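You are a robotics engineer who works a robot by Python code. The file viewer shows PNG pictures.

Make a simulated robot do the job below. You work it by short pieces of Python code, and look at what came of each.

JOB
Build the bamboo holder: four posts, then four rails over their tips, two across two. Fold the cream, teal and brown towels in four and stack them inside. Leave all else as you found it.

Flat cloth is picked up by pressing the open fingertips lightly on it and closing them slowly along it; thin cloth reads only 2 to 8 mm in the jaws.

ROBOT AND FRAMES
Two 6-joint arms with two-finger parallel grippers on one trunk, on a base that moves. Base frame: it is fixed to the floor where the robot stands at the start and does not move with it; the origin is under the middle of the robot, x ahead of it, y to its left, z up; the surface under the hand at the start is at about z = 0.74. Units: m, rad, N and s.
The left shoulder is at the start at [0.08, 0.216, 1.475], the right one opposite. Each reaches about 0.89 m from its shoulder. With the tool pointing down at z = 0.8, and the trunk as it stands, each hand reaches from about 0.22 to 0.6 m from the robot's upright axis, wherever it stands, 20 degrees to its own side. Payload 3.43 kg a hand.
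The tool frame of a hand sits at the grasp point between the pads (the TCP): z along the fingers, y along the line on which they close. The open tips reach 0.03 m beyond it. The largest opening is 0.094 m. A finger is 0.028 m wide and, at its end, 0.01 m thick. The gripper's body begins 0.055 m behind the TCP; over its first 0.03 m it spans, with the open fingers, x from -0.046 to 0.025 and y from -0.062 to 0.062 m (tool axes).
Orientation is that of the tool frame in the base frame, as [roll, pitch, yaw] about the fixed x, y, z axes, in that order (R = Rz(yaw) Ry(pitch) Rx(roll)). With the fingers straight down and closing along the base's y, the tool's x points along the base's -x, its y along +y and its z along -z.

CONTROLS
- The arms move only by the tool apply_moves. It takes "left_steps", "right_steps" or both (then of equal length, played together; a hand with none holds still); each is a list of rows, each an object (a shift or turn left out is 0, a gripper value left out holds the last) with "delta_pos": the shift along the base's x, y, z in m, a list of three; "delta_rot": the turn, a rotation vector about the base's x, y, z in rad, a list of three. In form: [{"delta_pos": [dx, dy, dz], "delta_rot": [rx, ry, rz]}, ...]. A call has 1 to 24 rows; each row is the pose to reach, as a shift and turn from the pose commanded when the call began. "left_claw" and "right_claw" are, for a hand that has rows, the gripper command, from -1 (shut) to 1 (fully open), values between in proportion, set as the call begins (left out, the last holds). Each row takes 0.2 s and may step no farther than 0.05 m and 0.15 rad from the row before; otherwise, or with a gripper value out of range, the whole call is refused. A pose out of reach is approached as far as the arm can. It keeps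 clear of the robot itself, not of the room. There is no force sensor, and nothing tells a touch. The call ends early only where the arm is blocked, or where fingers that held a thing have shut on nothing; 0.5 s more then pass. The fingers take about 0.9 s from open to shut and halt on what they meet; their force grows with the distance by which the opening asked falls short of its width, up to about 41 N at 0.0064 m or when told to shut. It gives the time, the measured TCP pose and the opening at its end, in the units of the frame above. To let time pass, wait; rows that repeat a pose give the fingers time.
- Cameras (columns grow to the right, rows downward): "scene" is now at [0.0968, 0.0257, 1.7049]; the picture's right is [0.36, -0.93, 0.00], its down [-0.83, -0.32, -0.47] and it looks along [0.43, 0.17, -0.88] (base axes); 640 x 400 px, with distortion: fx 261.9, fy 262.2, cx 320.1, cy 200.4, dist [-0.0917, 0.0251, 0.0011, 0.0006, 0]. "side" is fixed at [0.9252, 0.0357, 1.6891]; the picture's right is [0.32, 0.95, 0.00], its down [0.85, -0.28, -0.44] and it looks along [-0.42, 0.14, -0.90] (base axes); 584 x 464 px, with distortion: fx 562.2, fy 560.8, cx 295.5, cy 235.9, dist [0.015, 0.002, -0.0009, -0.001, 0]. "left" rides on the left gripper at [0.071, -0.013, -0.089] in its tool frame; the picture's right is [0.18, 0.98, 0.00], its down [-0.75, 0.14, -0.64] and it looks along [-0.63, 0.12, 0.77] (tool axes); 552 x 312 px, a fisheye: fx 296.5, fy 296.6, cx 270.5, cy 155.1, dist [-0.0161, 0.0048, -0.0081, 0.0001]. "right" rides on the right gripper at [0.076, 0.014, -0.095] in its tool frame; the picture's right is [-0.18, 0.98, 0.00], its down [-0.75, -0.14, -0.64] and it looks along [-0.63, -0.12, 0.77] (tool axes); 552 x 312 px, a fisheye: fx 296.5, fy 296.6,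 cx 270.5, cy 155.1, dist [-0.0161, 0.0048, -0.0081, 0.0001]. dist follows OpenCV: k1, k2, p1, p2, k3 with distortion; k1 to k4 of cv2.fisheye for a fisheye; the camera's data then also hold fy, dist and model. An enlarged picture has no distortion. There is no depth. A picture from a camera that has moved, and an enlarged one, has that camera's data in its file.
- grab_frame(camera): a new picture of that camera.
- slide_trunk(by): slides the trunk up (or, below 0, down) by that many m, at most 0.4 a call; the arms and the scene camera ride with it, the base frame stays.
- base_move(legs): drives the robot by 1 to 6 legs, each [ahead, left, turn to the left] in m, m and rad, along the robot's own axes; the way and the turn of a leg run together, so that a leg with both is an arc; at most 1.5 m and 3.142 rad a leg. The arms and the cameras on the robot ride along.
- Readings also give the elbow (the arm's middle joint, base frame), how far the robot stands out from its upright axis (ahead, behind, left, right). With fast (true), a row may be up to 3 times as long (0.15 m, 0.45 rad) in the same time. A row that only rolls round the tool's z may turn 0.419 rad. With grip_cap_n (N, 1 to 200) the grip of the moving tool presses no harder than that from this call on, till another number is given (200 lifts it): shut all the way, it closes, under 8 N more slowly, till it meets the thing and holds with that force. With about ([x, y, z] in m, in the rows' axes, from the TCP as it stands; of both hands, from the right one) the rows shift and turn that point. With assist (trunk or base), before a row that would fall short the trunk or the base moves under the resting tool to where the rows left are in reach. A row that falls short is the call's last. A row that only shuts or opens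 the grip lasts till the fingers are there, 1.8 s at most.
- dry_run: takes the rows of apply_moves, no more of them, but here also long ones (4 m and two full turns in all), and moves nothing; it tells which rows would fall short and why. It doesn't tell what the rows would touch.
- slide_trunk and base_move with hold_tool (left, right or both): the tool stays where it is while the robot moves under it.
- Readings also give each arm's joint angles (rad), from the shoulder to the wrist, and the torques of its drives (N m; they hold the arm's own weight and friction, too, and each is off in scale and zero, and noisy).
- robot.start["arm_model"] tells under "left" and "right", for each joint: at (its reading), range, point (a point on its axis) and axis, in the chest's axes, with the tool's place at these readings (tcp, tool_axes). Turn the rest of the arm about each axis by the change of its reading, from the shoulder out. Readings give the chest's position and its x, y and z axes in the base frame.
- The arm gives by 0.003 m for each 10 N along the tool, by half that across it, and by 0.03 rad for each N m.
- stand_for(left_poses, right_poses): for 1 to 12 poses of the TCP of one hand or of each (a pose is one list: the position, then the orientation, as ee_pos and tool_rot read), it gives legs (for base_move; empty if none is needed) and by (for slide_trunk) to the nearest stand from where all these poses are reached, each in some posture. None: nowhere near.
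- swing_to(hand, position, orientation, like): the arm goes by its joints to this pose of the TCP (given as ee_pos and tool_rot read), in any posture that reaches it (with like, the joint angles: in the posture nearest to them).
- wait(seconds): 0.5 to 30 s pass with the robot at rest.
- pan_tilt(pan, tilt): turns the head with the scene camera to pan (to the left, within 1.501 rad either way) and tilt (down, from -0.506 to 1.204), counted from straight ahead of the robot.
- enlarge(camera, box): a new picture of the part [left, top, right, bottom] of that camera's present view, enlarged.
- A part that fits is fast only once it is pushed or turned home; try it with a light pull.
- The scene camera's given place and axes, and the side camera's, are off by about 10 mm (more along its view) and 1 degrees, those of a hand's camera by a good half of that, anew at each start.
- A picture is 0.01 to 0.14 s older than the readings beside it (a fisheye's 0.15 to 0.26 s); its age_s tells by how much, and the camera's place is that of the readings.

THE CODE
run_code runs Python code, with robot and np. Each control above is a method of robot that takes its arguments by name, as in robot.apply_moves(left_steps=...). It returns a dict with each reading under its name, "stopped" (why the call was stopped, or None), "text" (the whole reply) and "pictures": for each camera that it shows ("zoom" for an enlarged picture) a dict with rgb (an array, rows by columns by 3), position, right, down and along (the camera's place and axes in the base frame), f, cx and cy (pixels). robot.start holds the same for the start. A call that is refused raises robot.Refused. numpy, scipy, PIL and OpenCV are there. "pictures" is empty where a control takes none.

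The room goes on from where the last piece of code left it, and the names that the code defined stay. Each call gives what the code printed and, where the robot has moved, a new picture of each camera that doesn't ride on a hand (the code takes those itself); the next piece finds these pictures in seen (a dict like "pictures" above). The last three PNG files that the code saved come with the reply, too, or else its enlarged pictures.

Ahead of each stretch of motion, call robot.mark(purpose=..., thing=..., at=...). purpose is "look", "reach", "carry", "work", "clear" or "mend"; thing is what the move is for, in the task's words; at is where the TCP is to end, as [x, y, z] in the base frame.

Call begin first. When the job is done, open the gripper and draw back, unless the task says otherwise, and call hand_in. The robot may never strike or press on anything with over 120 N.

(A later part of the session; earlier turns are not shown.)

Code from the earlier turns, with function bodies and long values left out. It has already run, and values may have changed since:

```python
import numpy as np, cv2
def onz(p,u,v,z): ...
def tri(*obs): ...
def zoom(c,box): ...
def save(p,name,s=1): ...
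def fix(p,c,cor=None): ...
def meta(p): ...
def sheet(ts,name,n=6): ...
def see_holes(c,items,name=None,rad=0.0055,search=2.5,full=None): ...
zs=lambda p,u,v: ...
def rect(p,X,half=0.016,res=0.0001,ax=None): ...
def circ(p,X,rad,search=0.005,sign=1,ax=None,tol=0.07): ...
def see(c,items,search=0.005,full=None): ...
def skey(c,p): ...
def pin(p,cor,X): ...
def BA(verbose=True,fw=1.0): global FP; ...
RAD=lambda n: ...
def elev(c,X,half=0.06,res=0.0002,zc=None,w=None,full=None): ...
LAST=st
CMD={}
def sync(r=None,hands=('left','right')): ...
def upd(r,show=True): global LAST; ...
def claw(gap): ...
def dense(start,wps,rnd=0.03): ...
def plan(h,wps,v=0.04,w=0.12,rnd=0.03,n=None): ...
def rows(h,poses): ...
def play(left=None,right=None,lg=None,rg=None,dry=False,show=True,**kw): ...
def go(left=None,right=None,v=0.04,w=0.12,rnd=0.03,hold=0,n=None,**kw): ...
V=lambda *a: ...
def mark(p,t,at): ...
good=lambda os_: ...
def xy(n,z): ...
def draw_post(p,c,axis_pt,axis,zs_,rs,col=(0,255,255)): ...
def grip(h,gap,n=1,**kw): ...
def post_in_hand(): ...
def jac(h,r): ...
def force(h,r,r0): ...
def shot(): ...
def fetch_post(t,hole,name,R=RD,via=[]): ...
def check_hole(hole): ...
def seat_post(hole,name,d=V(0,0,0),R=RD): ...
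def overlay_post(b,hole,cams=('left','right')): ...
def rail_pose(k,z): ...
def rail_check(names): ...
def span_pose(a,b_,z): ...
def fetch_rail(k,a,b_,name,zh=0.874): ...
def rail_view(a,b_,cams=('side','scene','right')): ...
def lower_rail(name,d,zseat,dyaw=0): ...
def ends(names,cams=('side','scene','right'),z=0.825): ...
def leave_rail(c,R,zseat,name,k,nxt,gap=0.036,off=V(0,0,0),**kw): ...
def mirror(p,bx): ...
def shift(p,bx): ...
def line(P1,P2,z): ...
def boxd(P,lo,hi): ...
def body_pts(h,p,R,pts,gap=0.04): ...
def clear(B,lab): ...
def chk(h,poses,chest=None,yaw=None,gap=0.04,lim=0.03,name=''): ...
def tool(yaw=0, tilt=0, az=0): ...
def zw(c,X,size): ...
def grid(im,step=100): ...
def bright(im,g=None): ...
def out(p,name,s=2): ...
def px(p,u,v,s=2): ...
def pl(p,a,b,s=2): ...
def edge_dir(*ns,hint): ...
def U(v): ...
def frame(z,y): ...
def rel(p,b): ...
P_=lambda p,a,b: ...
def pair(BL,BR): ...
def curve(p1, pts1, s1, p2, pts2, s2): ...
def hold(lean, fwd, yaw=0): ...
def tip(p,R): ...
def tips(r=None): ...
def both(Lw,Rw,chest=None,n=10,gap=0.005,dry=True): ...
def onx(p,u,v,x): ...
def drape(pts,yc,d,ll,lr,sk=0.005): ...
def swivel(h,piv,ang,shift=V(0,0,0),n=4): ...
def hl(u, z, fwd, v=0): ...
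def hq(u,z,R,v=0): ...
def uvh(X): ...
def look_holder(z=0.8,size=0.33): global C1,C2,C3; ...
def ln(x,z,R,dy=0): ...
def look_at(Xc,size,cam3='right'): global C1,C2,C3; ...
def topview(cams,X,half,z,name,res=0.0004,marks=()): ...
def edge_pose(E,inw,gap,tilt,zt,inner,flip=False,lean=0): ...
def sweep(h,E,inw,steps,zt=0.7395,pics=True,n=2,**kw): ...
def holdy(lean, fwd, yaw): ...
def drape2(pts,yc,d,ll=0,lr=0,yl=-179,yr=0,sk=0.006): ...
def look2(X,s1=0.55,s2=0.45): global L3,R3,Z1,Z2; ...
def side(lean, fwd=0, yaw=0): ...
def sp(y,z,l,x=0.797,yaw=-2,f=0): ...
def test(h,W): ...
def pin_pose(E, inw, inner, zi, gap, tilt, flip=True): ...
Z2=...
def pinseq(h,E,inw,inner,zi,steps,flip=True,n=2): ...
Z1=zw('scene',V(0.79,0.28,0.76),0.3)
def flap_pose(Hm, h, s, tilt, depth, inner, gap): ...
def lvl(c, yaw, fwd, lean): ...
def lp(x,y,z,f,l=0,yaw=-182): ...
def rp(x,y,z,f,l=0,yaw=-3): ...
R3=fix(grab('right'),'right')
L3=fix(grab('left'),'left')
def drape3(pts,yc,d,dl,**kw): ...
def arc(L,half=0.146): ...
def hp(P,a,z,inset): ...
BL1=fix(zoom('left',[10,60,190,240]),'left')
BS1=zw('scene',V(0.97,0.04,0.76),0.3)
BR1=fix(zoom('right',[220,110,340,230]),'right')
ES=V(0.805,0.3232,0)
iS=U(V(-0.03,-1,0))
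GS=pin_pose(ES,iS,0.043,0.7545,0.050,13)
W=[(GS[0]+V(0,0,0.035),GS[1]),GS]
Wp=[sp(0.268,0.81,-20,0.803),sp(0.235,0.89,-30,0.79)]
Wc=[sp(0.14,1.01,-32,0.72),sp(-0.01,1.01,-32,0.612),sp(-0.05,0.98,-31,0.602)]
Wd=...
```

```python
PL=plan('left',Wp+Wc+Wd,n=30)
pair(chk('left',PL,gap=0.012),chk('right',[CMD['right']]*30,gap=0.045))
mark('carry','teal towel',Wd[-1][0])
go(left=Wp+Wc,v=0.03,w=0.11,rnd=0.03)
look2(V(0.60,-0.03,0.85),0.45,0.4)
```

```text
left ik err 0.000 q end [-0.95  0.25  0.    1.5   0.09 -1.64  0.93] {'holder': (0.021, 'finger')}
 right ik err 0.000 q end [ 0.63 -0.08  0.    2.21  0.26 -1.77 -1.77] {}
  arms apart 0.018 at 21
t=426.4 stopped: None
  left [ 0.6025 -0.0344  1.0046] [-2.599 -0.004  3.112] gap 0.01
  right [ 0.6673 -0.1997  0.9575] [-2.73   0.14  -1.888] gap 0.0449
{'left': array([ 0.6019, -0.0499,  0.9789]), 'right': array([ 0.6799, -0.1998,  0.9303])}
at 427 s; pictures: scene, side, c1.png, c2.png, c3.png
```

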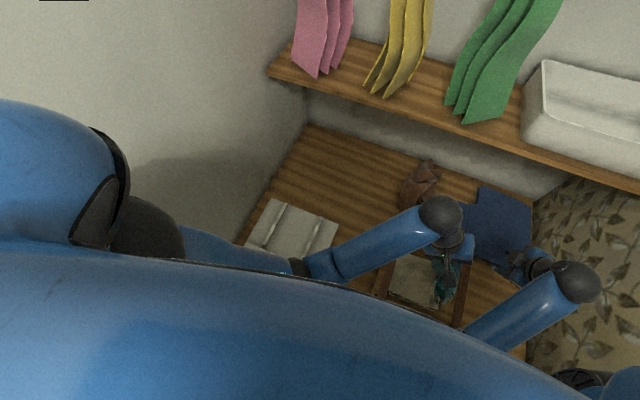

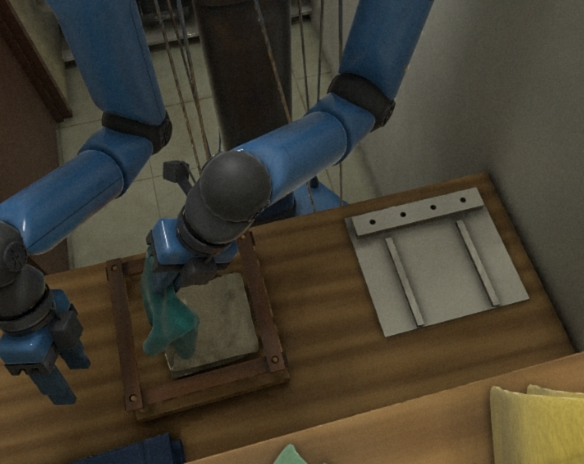

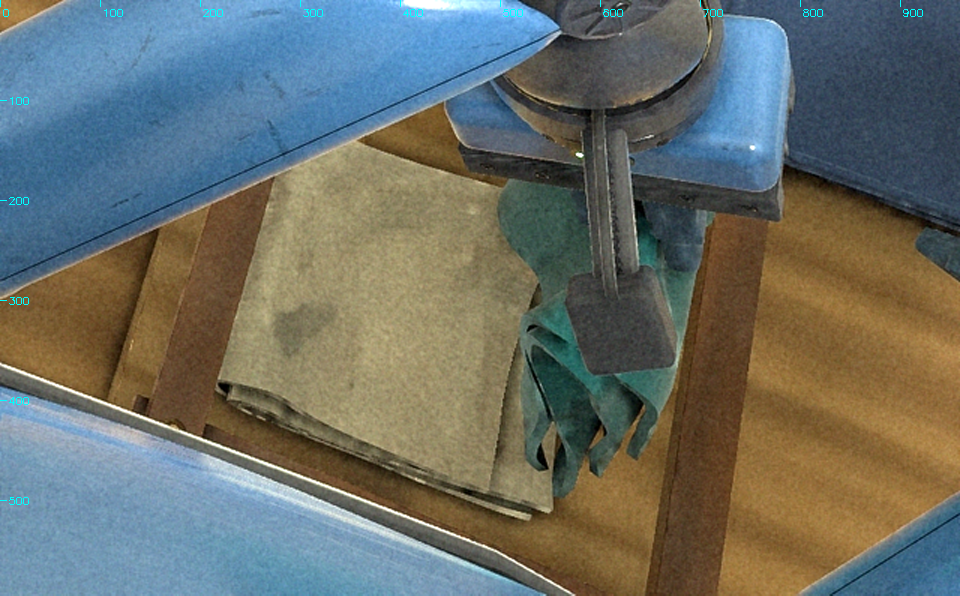

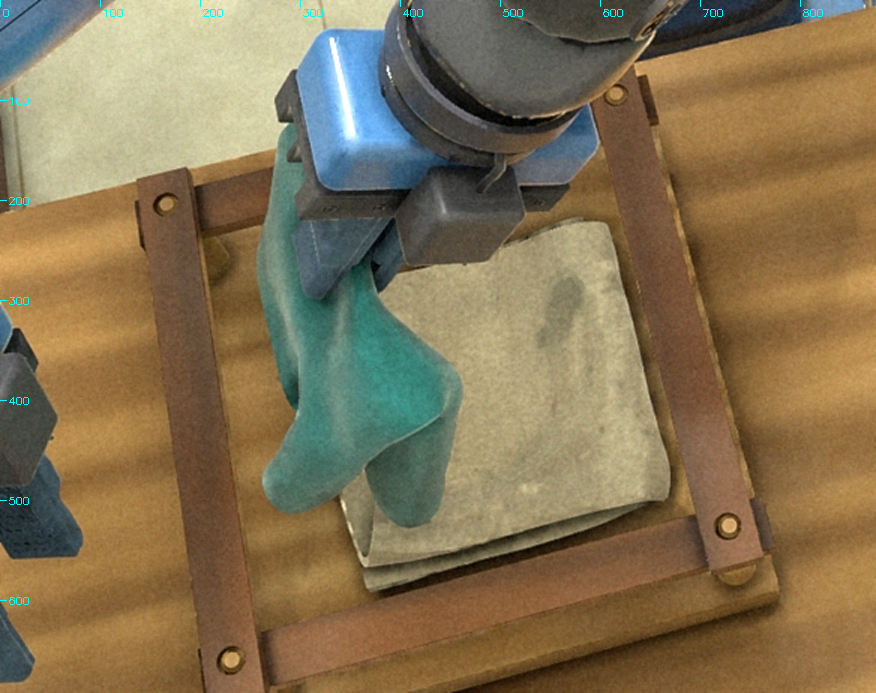

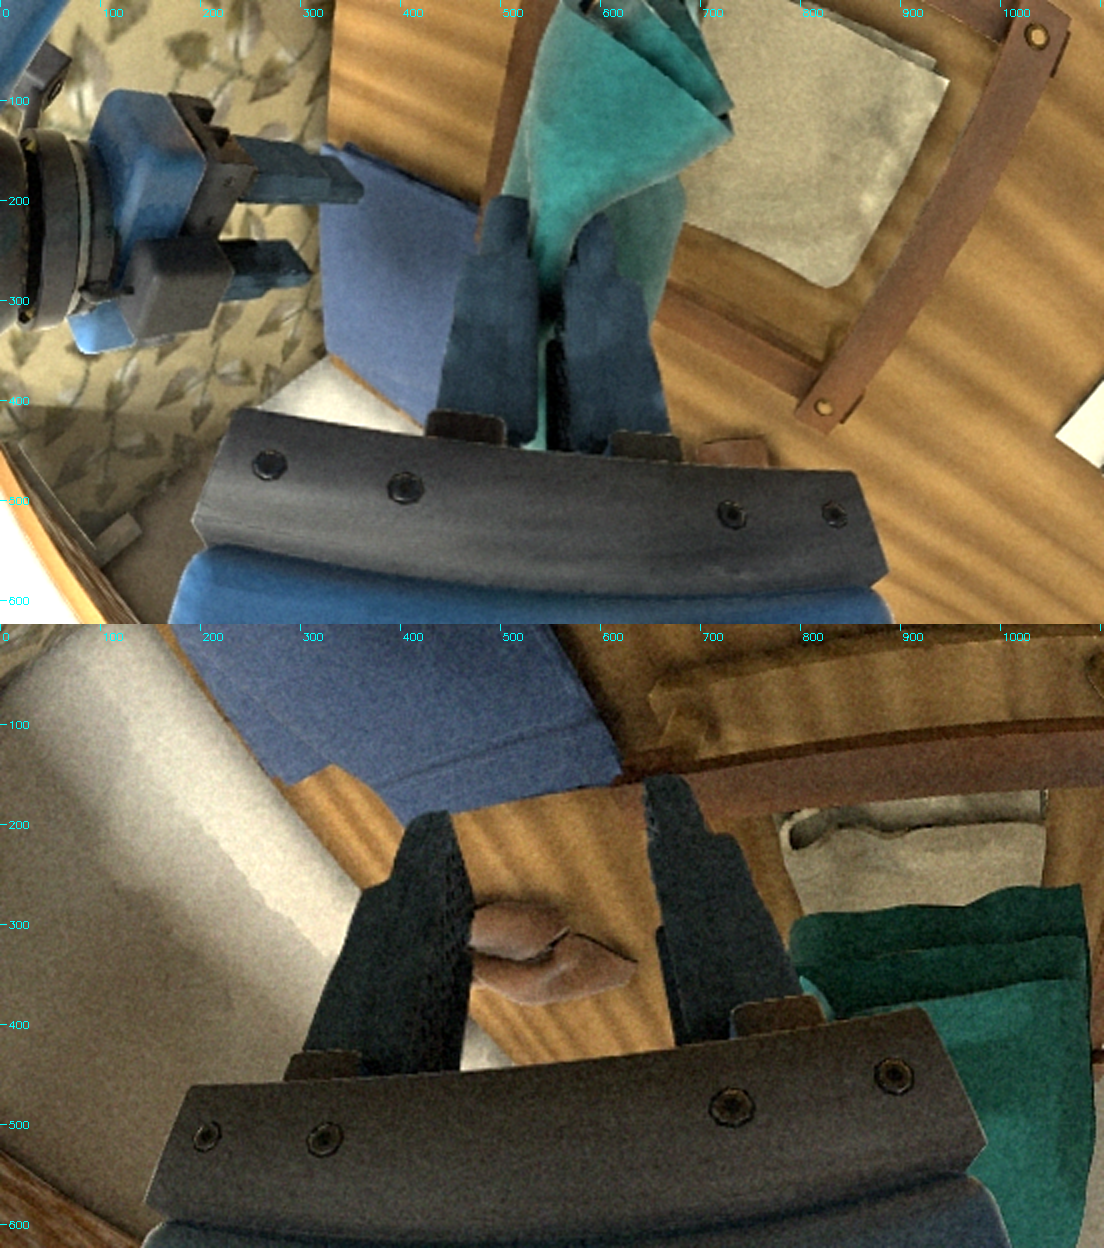

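```python
print('L2',tri(px(Z1,562,497,1.5),px(R3,1081,262)))
print('L3',tri(px(Z1,600,475,1.5),px(R3,1086,313)))
print('L4',tri(px(Z1,637,460,1.5),px(R3,1088,355)))
print('L1',onz(*px(Z1,543,468,1.5),0.845))
print('far L1/2',onz(*px(Z2,415,525,1.5),0.845),tri(px(Z2,400,522,1.5),px(R3,795,292)),'far L3/4',onz(*px(Z2,280,510,1.5),0.875))
print('cream',onz(*px(Z1,530,518,1.5),0.768),onz(*px(Z1,552,510,1.5),0.777),onz(*px(Z1,492,492,1.5),0.782),onz(*px(Z1,218,383,1.5),0.778))
print(tri(px(Z2,610,224,1.5),px(L3,950,78)),tri(px(Z2,667,498,1.5),px(L3,835,286)))
```

```text
L2 (array([ 0.5286, -0.0823,  0.8448]), [0.001, 0.001])
L3 (array([ 0.5348, -0.0849,  0.874 ]), [0.0022, 0.0022])
L4 (array([ 0.5397, -0.0892,  0.8963]), [0.0026, 0.0026])
L1 [ 0.5384 -0.0727  0.845 ]
far L1/2 [ 0.672  -0.0591  0.845 ] (array([ 0.6644, -0.0667,  0.8304]), [0.0, 0.0]) far L3/4 [ 0.6568 -0.1078  0.875 ]
cream [ 0.5325 -0.0994  0.768 ] [ 0.5375 -0.1051  0.777 ] [ 0.5348 -0.0759  0.782 ] [0.54   0.0535 0.778 ]
(array([0.5361, 0.0603, 0.7783]), [0.0007, 0.0007]) (array([0.6767, 0.0483, 0.7759]), [0.0, 0.0])
at 427 s; pictures: none, as the robot has not moved
```

```python
Wd=[sp(-0.074,0.947,-33,0.604,-3),sp(-0.085,0.925,-35,0.604,-3),sp(-0.078,0.917,-35,0.604,-3),sp(-0.058,0.912,-33,0.604,-3),sp(-0.038,0.898,-30,0.604,-3),sp(-0.018,0.874,-26,0.605,-3)]
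PL=plan('left',Wd,n=12)
pair(chk('left',PL,gap=0.012),chk('right',[CMD['right']]*12,gap=0.045))
if 'every row' in go(left=Wd,dry=True,v=0.012,rnd=0.006)['text']:
    go(left=Wd,v=0.016,rnd=0.006)
look2(V(0.60,-0.03,0.80),0.4,0.35)
```

```text
left ik err 0.000 q end [-0.88  0.19  0.    1.7   0.3  -1.54  0.88] {}
 right ik err 0.000 q end [ 0.63 -0.08  0.    2.22  0.26 -1.77 -1.77] {}
  arms apart 0.036 at 4
every row is in reach
t=429.8 stopped: None
  left [ 0.6049 -0.0046  0.8997] [-2.688  0.     3.093] gap 0.0099
  right [ 0.6673 -0.1997  0.9575] [-2.73   0.14  -1.888] gap 0.0449
{'left': array([ 0.6043, -0.0177,  0.8727]), 'right': array([ 0.6799, -0.1998,  0.9303])}
at 430 s; pictures: scene, side, c1.png, c2.png, c3.png
```

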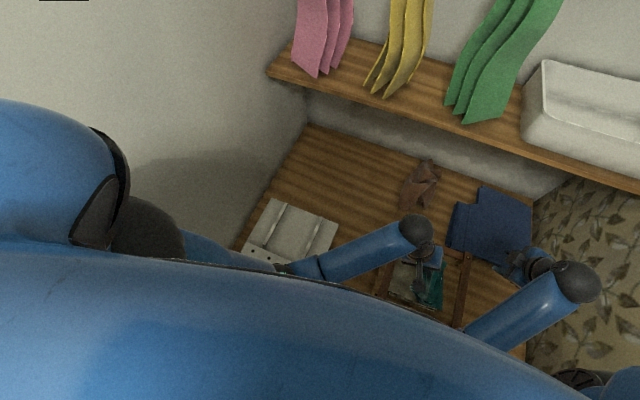

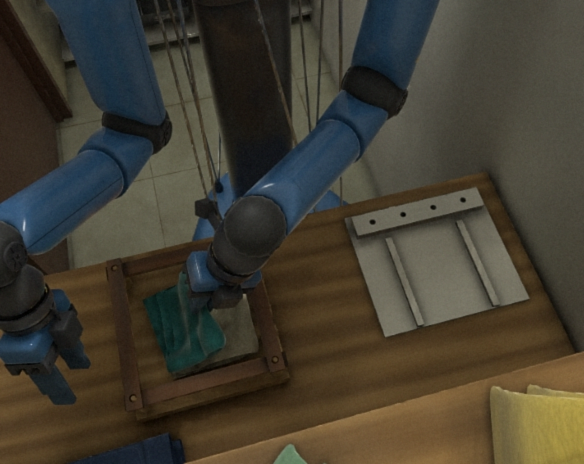

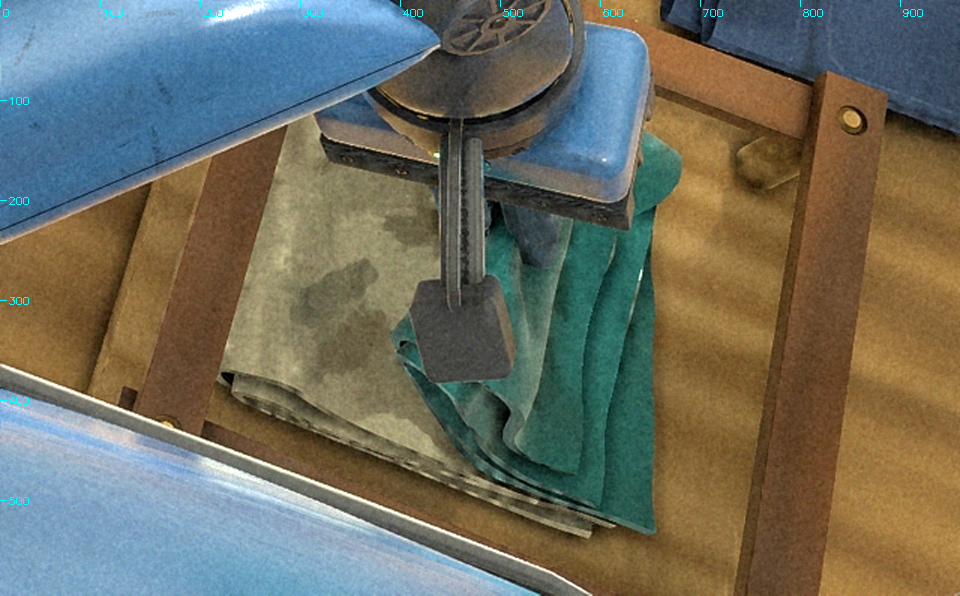

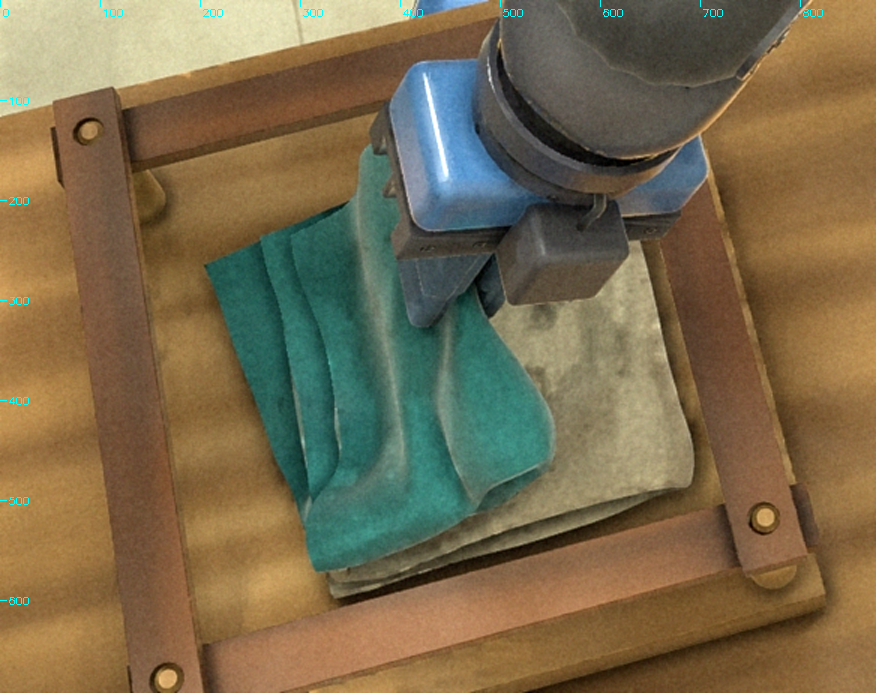

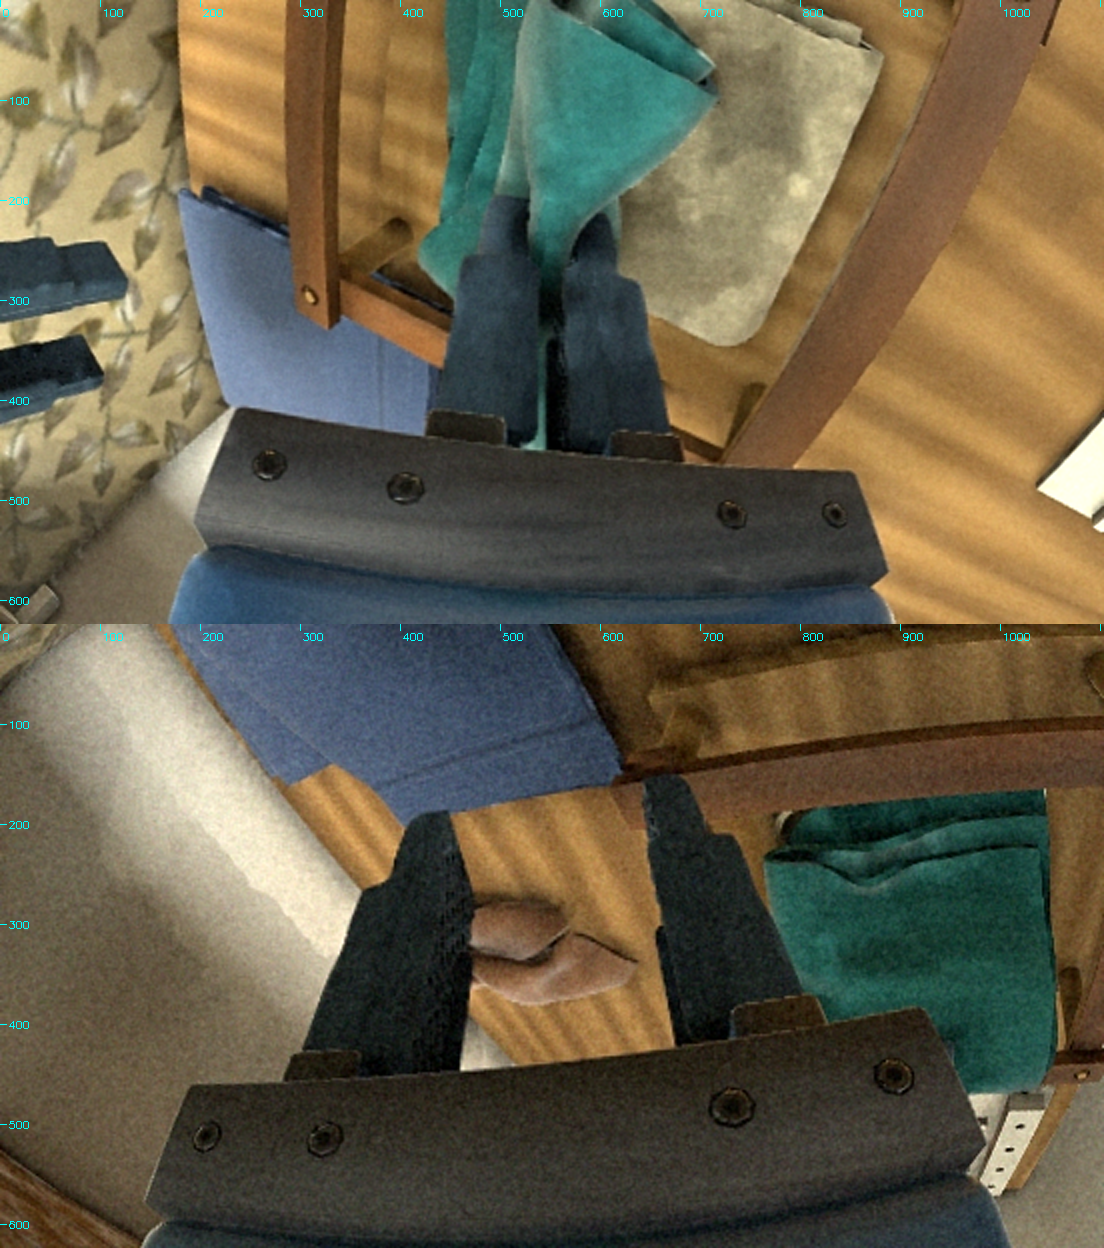

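```python
print('L2',tri(px(Z1,654,532,1.5),px(Z2,205,265,1.5)))
We=[sp(0.002,0.846,-18,0.606,-3),sp(0.016,0.814,-8,0.607,-3)]
chk('left',plan('left',We,n=6),gap=0.022)
if 'every row' in go(left=We,dry=True,v=0.012,rnd=0.006)['text']:
    go(left=We,v=0.018,rnd=0.01)
look2(V(0.60,-0.03,0.80),0.4,0.35)
```

```text
L2 (array([ 0.5354, -0.111 ,  0.795 ]), [0.0005, 0.0005])
 left ik err 0.000 q end [-0.93  0.25  0.    1.49  0.09 -1.64  0.9 ] {'holder': (0.014, 'finger')}
every row is in reach
t=431.3 stopped: None
  left [0.6065 0.0208 0.8426] [-2.997  0.002  3.094] gap 0.0097
  right [ 0.6673 -0.1996  0.9575] [-2.73   0.14  -1.888] gap 0.0449
{'left': array([0.6064, 0.0165, 0.8129]), 'right': array([ 0.6799, -0.1997,  0.9303])}
at 431 s; pictures: scene, side, c1.png, c2.png, c3.png
```

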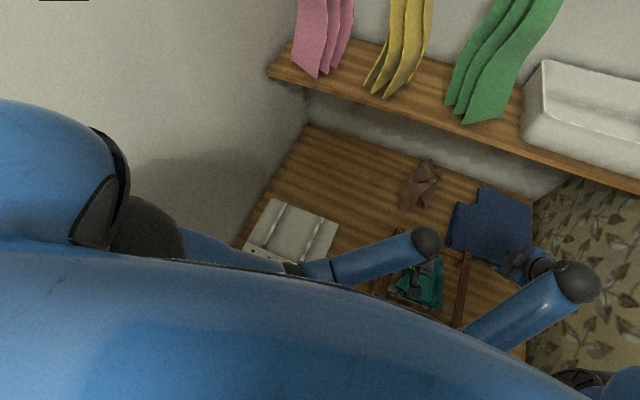

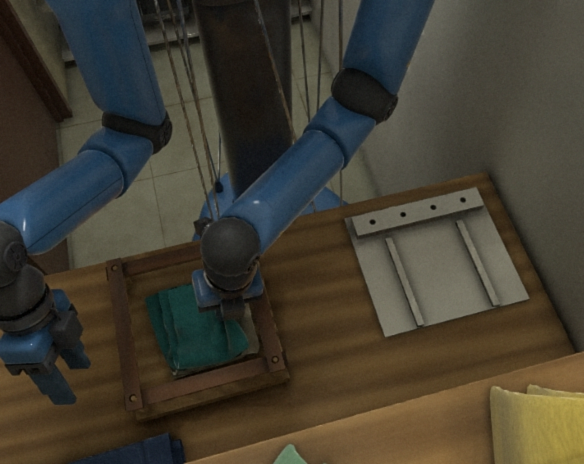

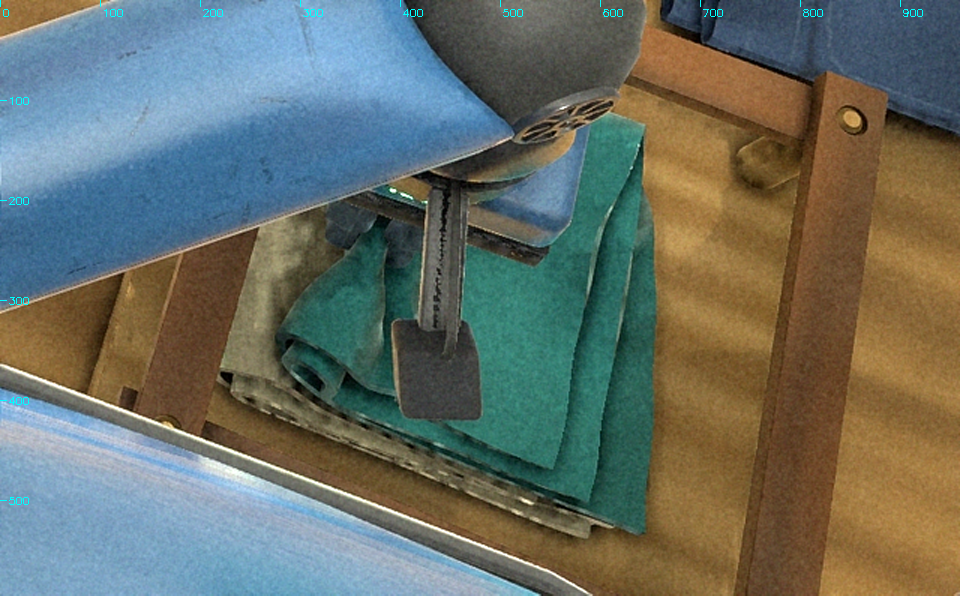

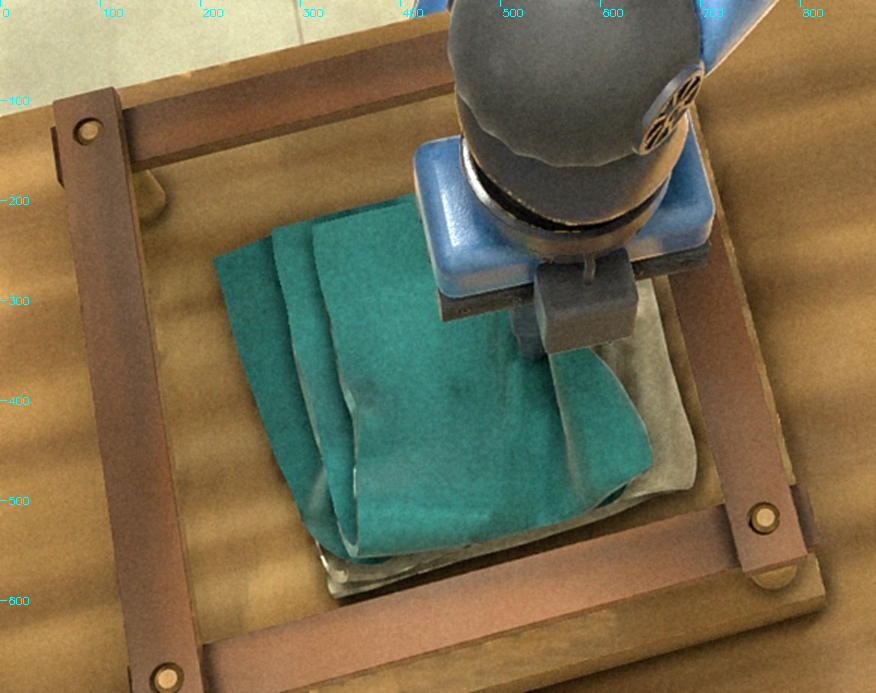

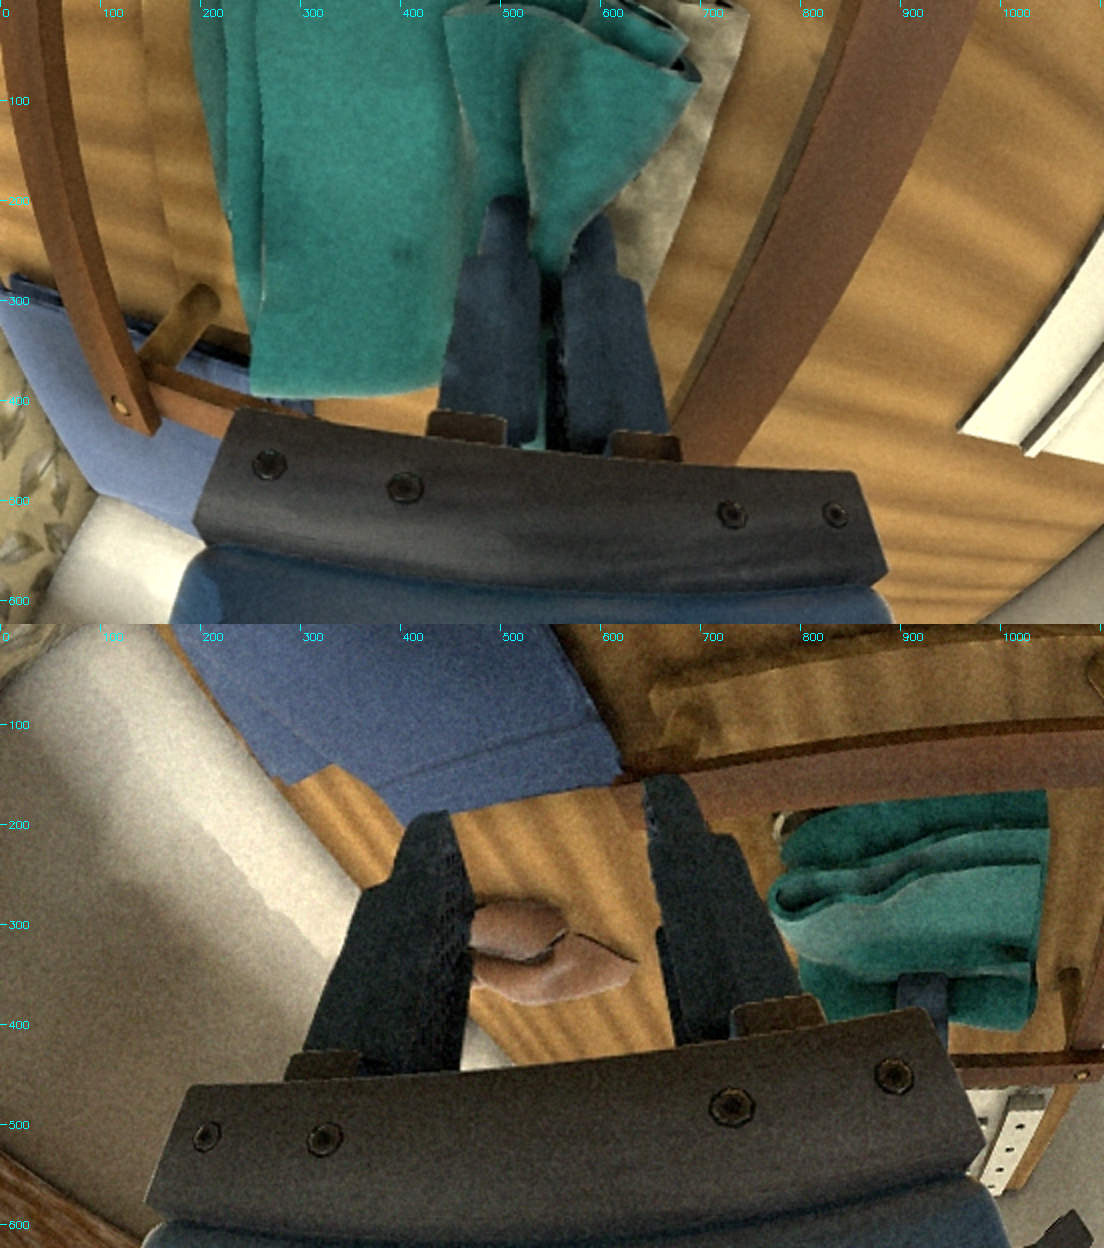

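```python
Wu=[sp(0.014,0.862,-8,0.607,-3)]
mark('clear','teal towel',Wu[-1][0])
play(left=[CMD['left']]*2,lg=0.024,show=False)
go(left=Wu,n=3)
look2(V(0.60,-0.03,0.80),0.4,0.35)
```

```text
t=433.5 stopped: None
  left [0.6067 0.0183 0.8913] [-2.997  0.002  3.094] gap 0.0237
  right [ 0.6673 -0.1996  0.9575] [-2.73   0.14  -1.888] gap 0.0449
{'left': array([0.6066, 0.014 , 0.8616]), 'right': array([ 0.6799, -0.1997,  0.9303])}
at 434 s; pictures: scene, side, c1.png, c2.png, c3.png
```

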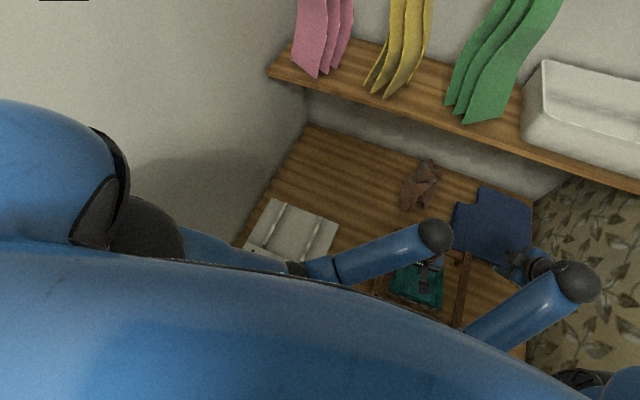

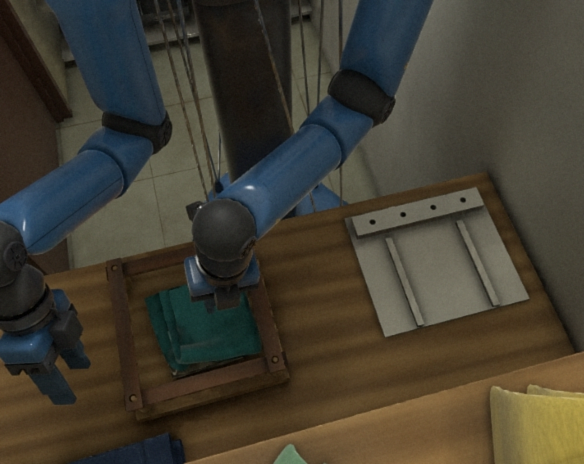

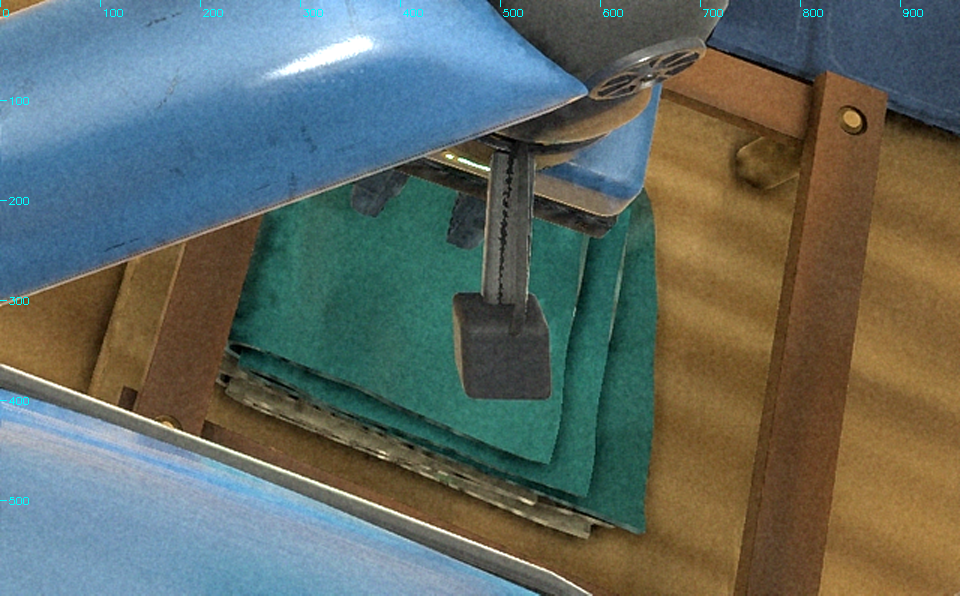

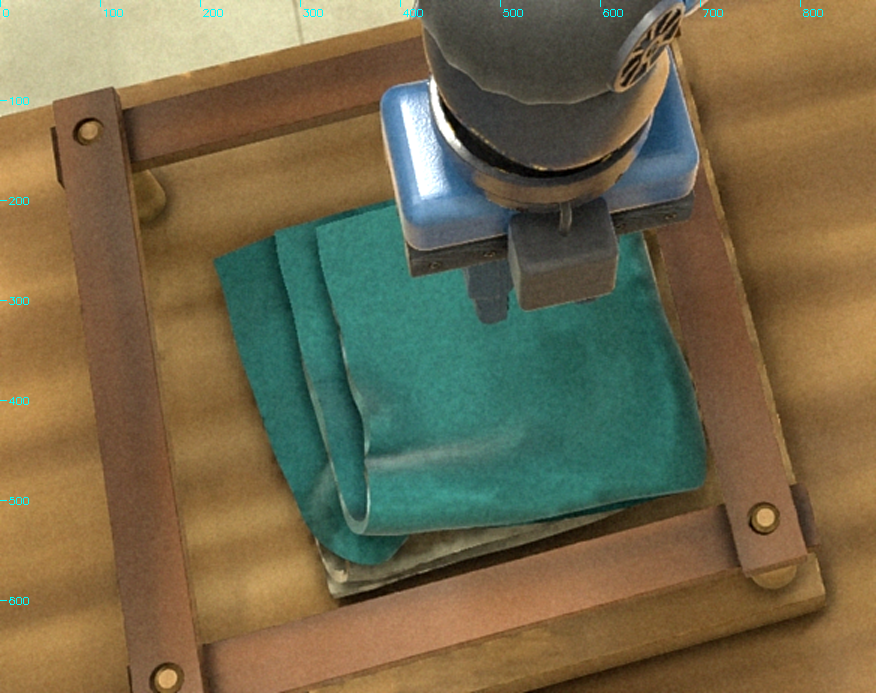

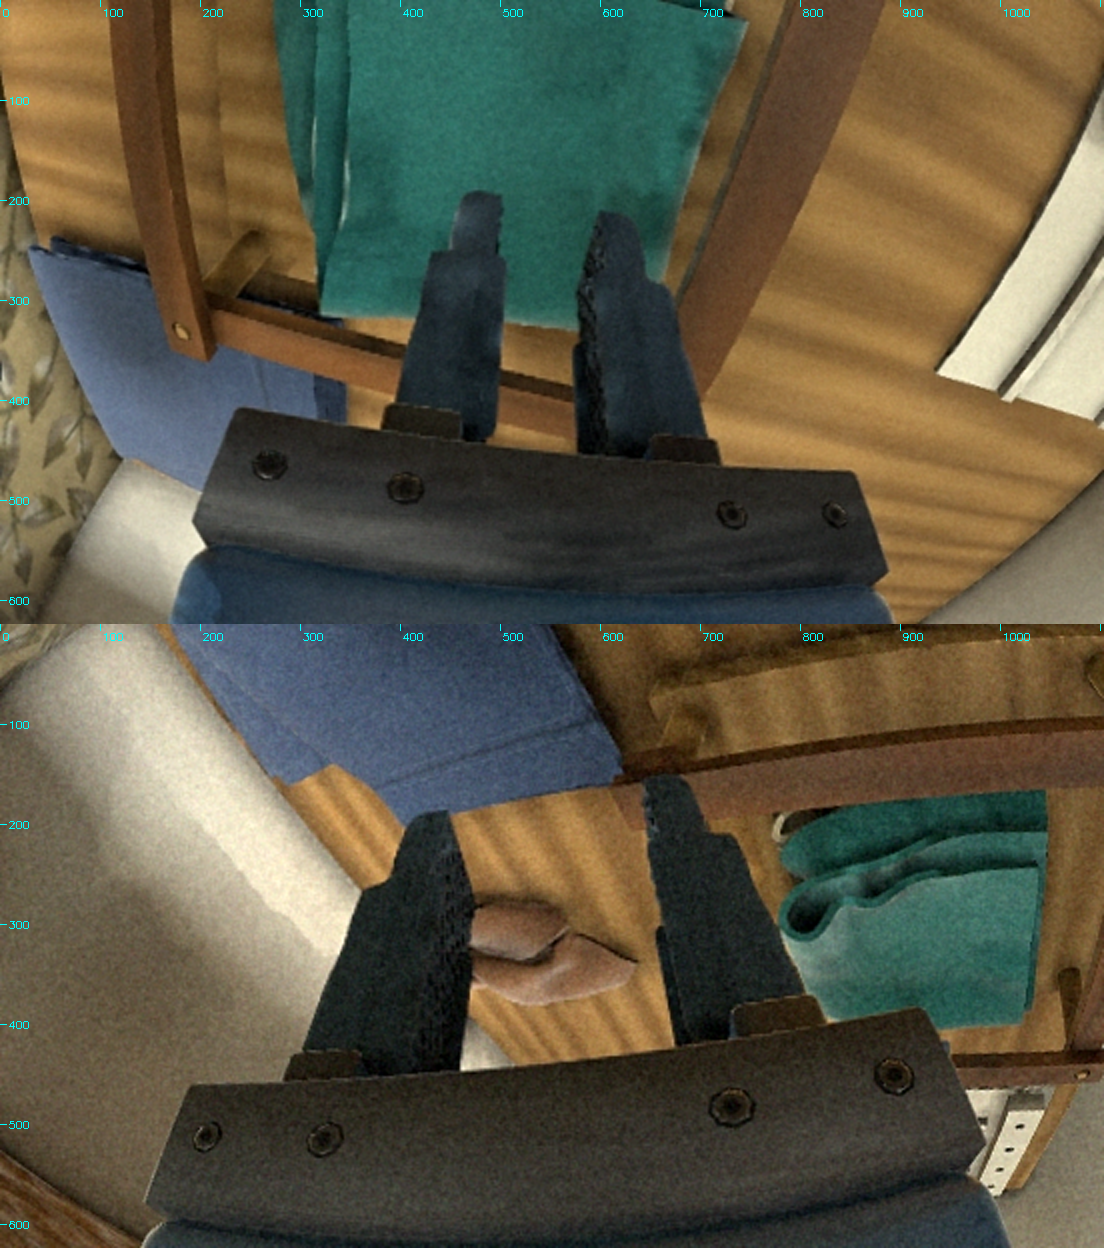

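```python
print('L2',tri(px(Z1,643,533,1.5),px(Z2,214,260,1.5)))
print('L3',tri(px(Z1,586,494,1.5),px(Z2,275,231,1.5),px(R3,1047,208)))
print('L4',tri(px(Z1,550,462,1.5),px(Z2,317,227,1.5),px(R3,1036,243)))
print('bulb top',tri(px(Z2,360,533,1.5),px(R3,790,315),px(L3,322,315)))
print('crease near',tri(px(Z1,230,344,1.5),px(L3,746,21)),'far',tri(px(Z2,704,483,1.5),px(L3,655,325)))
out(fix(zoom('right',[380,70,540,230]),'right'),'c1.png',2)
out(zw('side',V(0.63,-0.06,0.8),0.2),'c2.png',2)
out(fix(zoom('left',[110,0,290,180]),'left'),'c3.png',1.8)
```

```text
L2 (array([ 0.534 , -0.1074,  0.7939]), [0.0006, 0.0006])
L3 (array([ 0.5361, -0.0801,  0.8077]), [0.0012, 0.0009, 0.0012])
L4 (array([ 0.5421, -0.0637,  0.8121]), [0.0011, 0.0013, 0.0009])
bulb top (array([ 0.6693, -0.0671,  0.8411]), [0.0052, 0.0046, 0.0013])
crease near (array([0.5425, 0.0598, 0.8168]), [0.0005, 0.0005]) far (array([0.681 , 0.0591, 0.7921]), [0.006, 0.006])
at 434 s; pictures: c1.png, c2.png, c3.png
```

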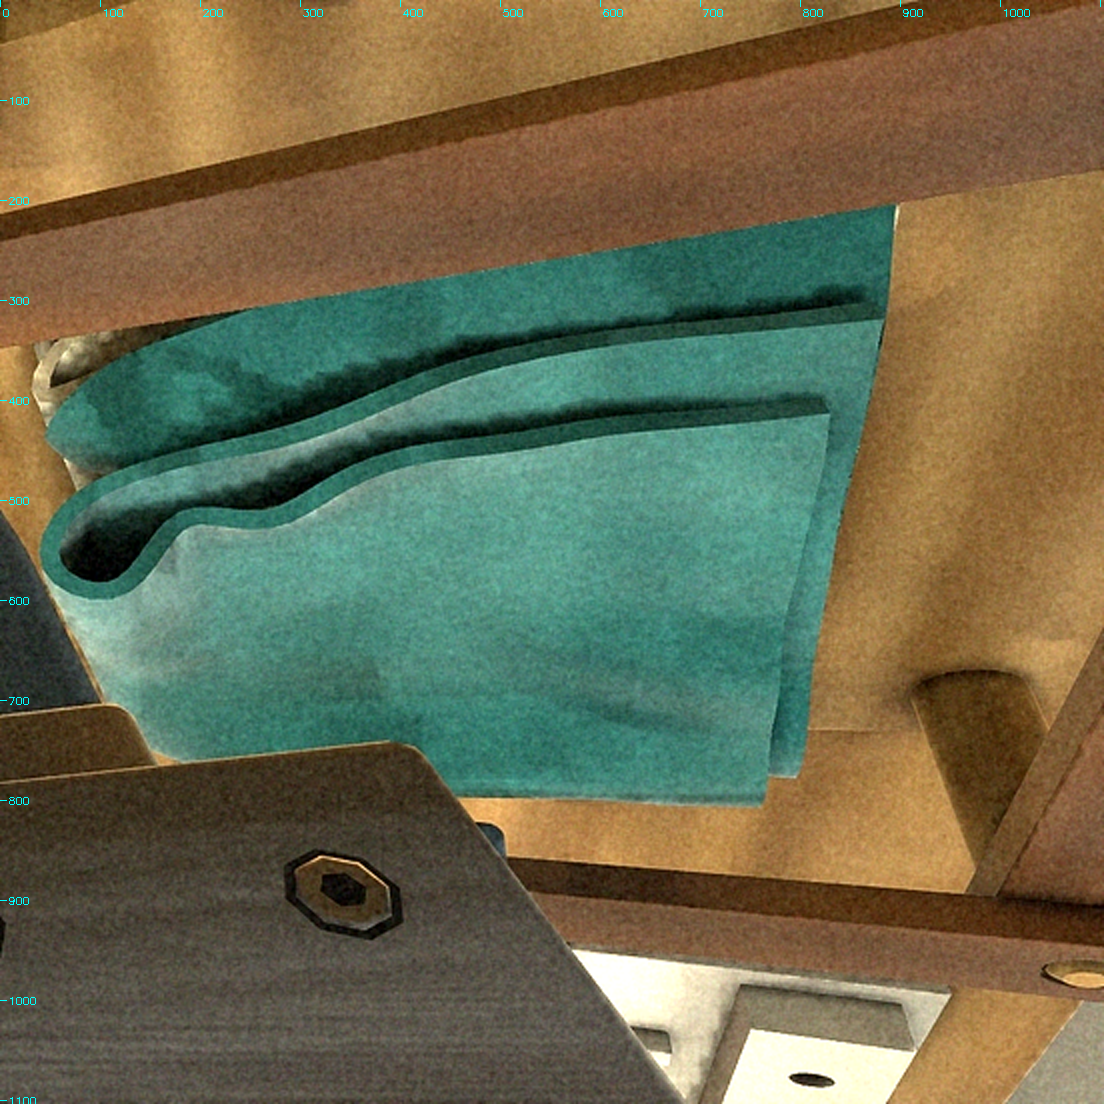

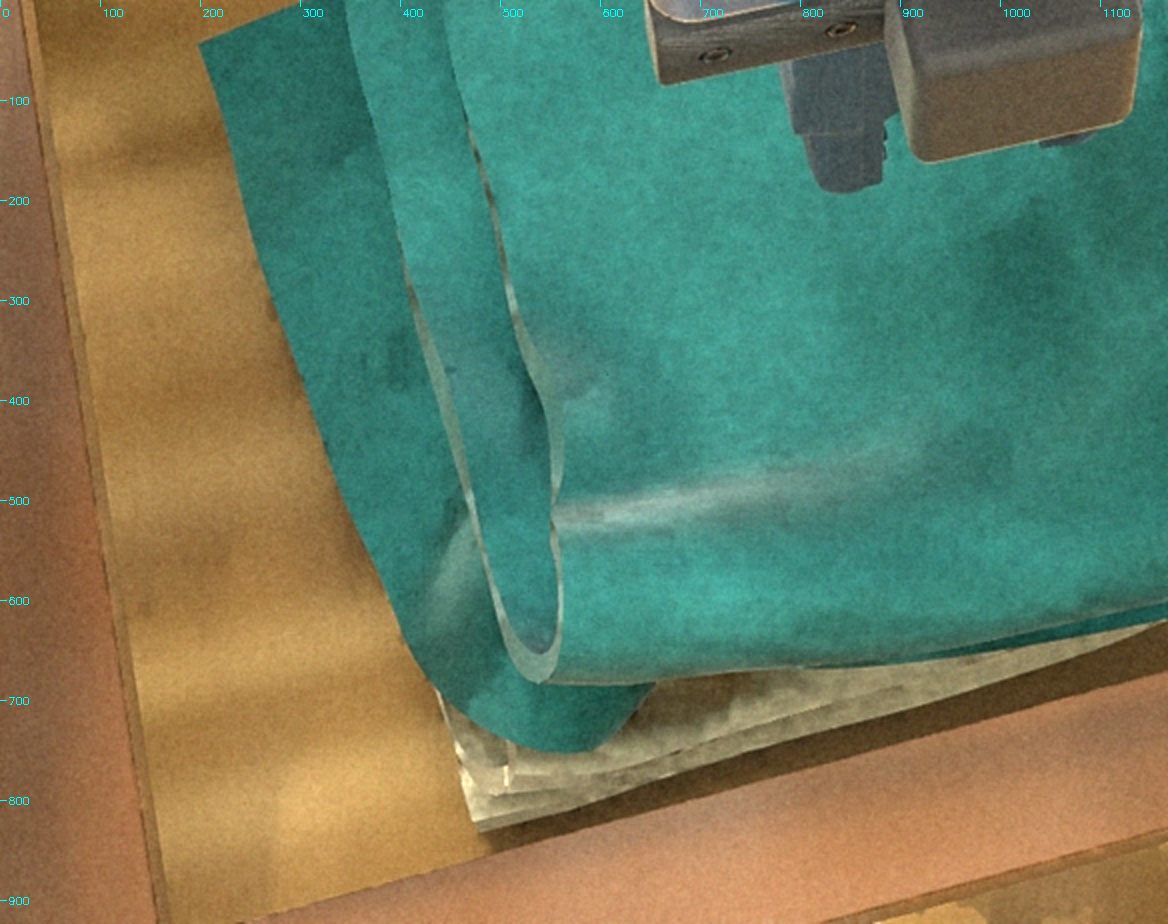

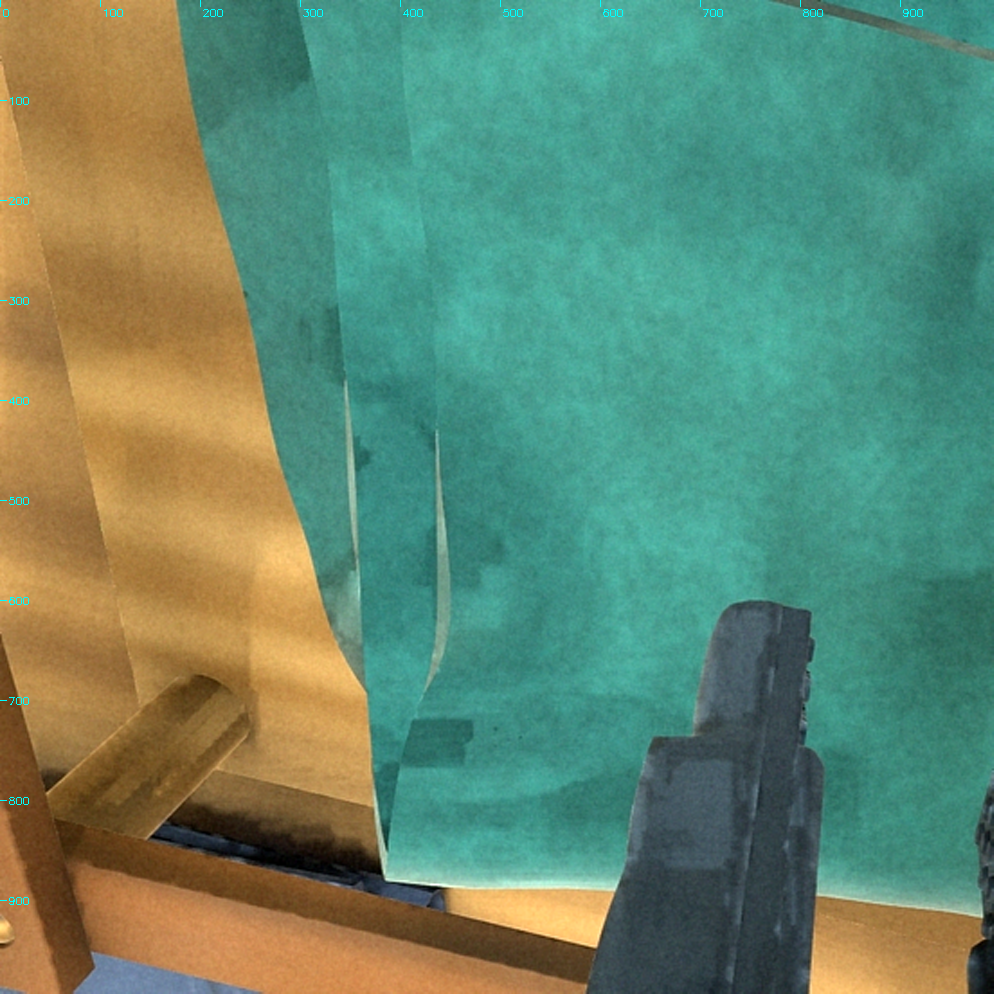

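```python
for l in (-8,-12,-16,-20):
    test('left',[sp(-0.02,0.83,l,0.60,-3),sp(-0.028,0.80,l,0.60,-3),sp(-0.06,0.80,l,0.598,-3),sp(-0.06,0.84,l,0.598,-3)])
zr=fix(zoom('right',[380,70,540,230]),'right');zs=zw('side',V(0.63,-0.06,0.8),0.2)
for uv in ((460,60),(490,210),(510,290)):
    best=min(((sum(tri(px(zs,*uv),px(zr,u,v))[1]),u,v) for u,v in zip(np.linspace(380,820,100),np.interp(np.linspace(380,820,100),[380,500,600,700,820],[470,452,434,424,414]))))
    print(uv,best,tri(px(zs,*uv),px(zr,*best[1:]))[0])
```

```text
left left hand would fall short: row 2, 3, 4 (row 2: the arm would meet the robot's body; short by 0.021 m and 0.0 rad; no clear posture reaches the last pose from here; it does with the base -0.1 m ahead and 0.0 to the left; it does with the tool turned by [-0.262
left left hand would fall short: row 3, 4 (row 3: the arm would meet the robot's body; short by 0.021 m and 0.0 rad; no clear posture reaches the last pose from here; it does with the base -0.1 m ahead and 0.0 to the left; it does with the tool turned by [-0.262, 0
left left hand would fall short: row 3, 4 (row 3: the arm would meet the robot's body; short by 0.005 m and 0.0 rad; no clear posture reaches the last pose from here; it does with the base -0.1 m ahead and 0.0 to the left; it does with the tool turned by [-0.262, 0
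left every row is in reach
(460, 60) (0.0, np.float64(691.1111111111111), np.float64(424.8888888888889)) [ 0.5576 -0.0633  0.8096]
(490, 210) (0.0002, np.float64(500.0), np.float64(452.0)) [ 0.5857 -0.0642  0.8118]
(510, 290) (0.0002, np.float64(406.6666666666667), np.float64(466.0)) [ 0.6008 -0.0641  0.8128]
at 434 s; pictures: scene, side, 1455_zoom.png, 1457_zoom.png
```

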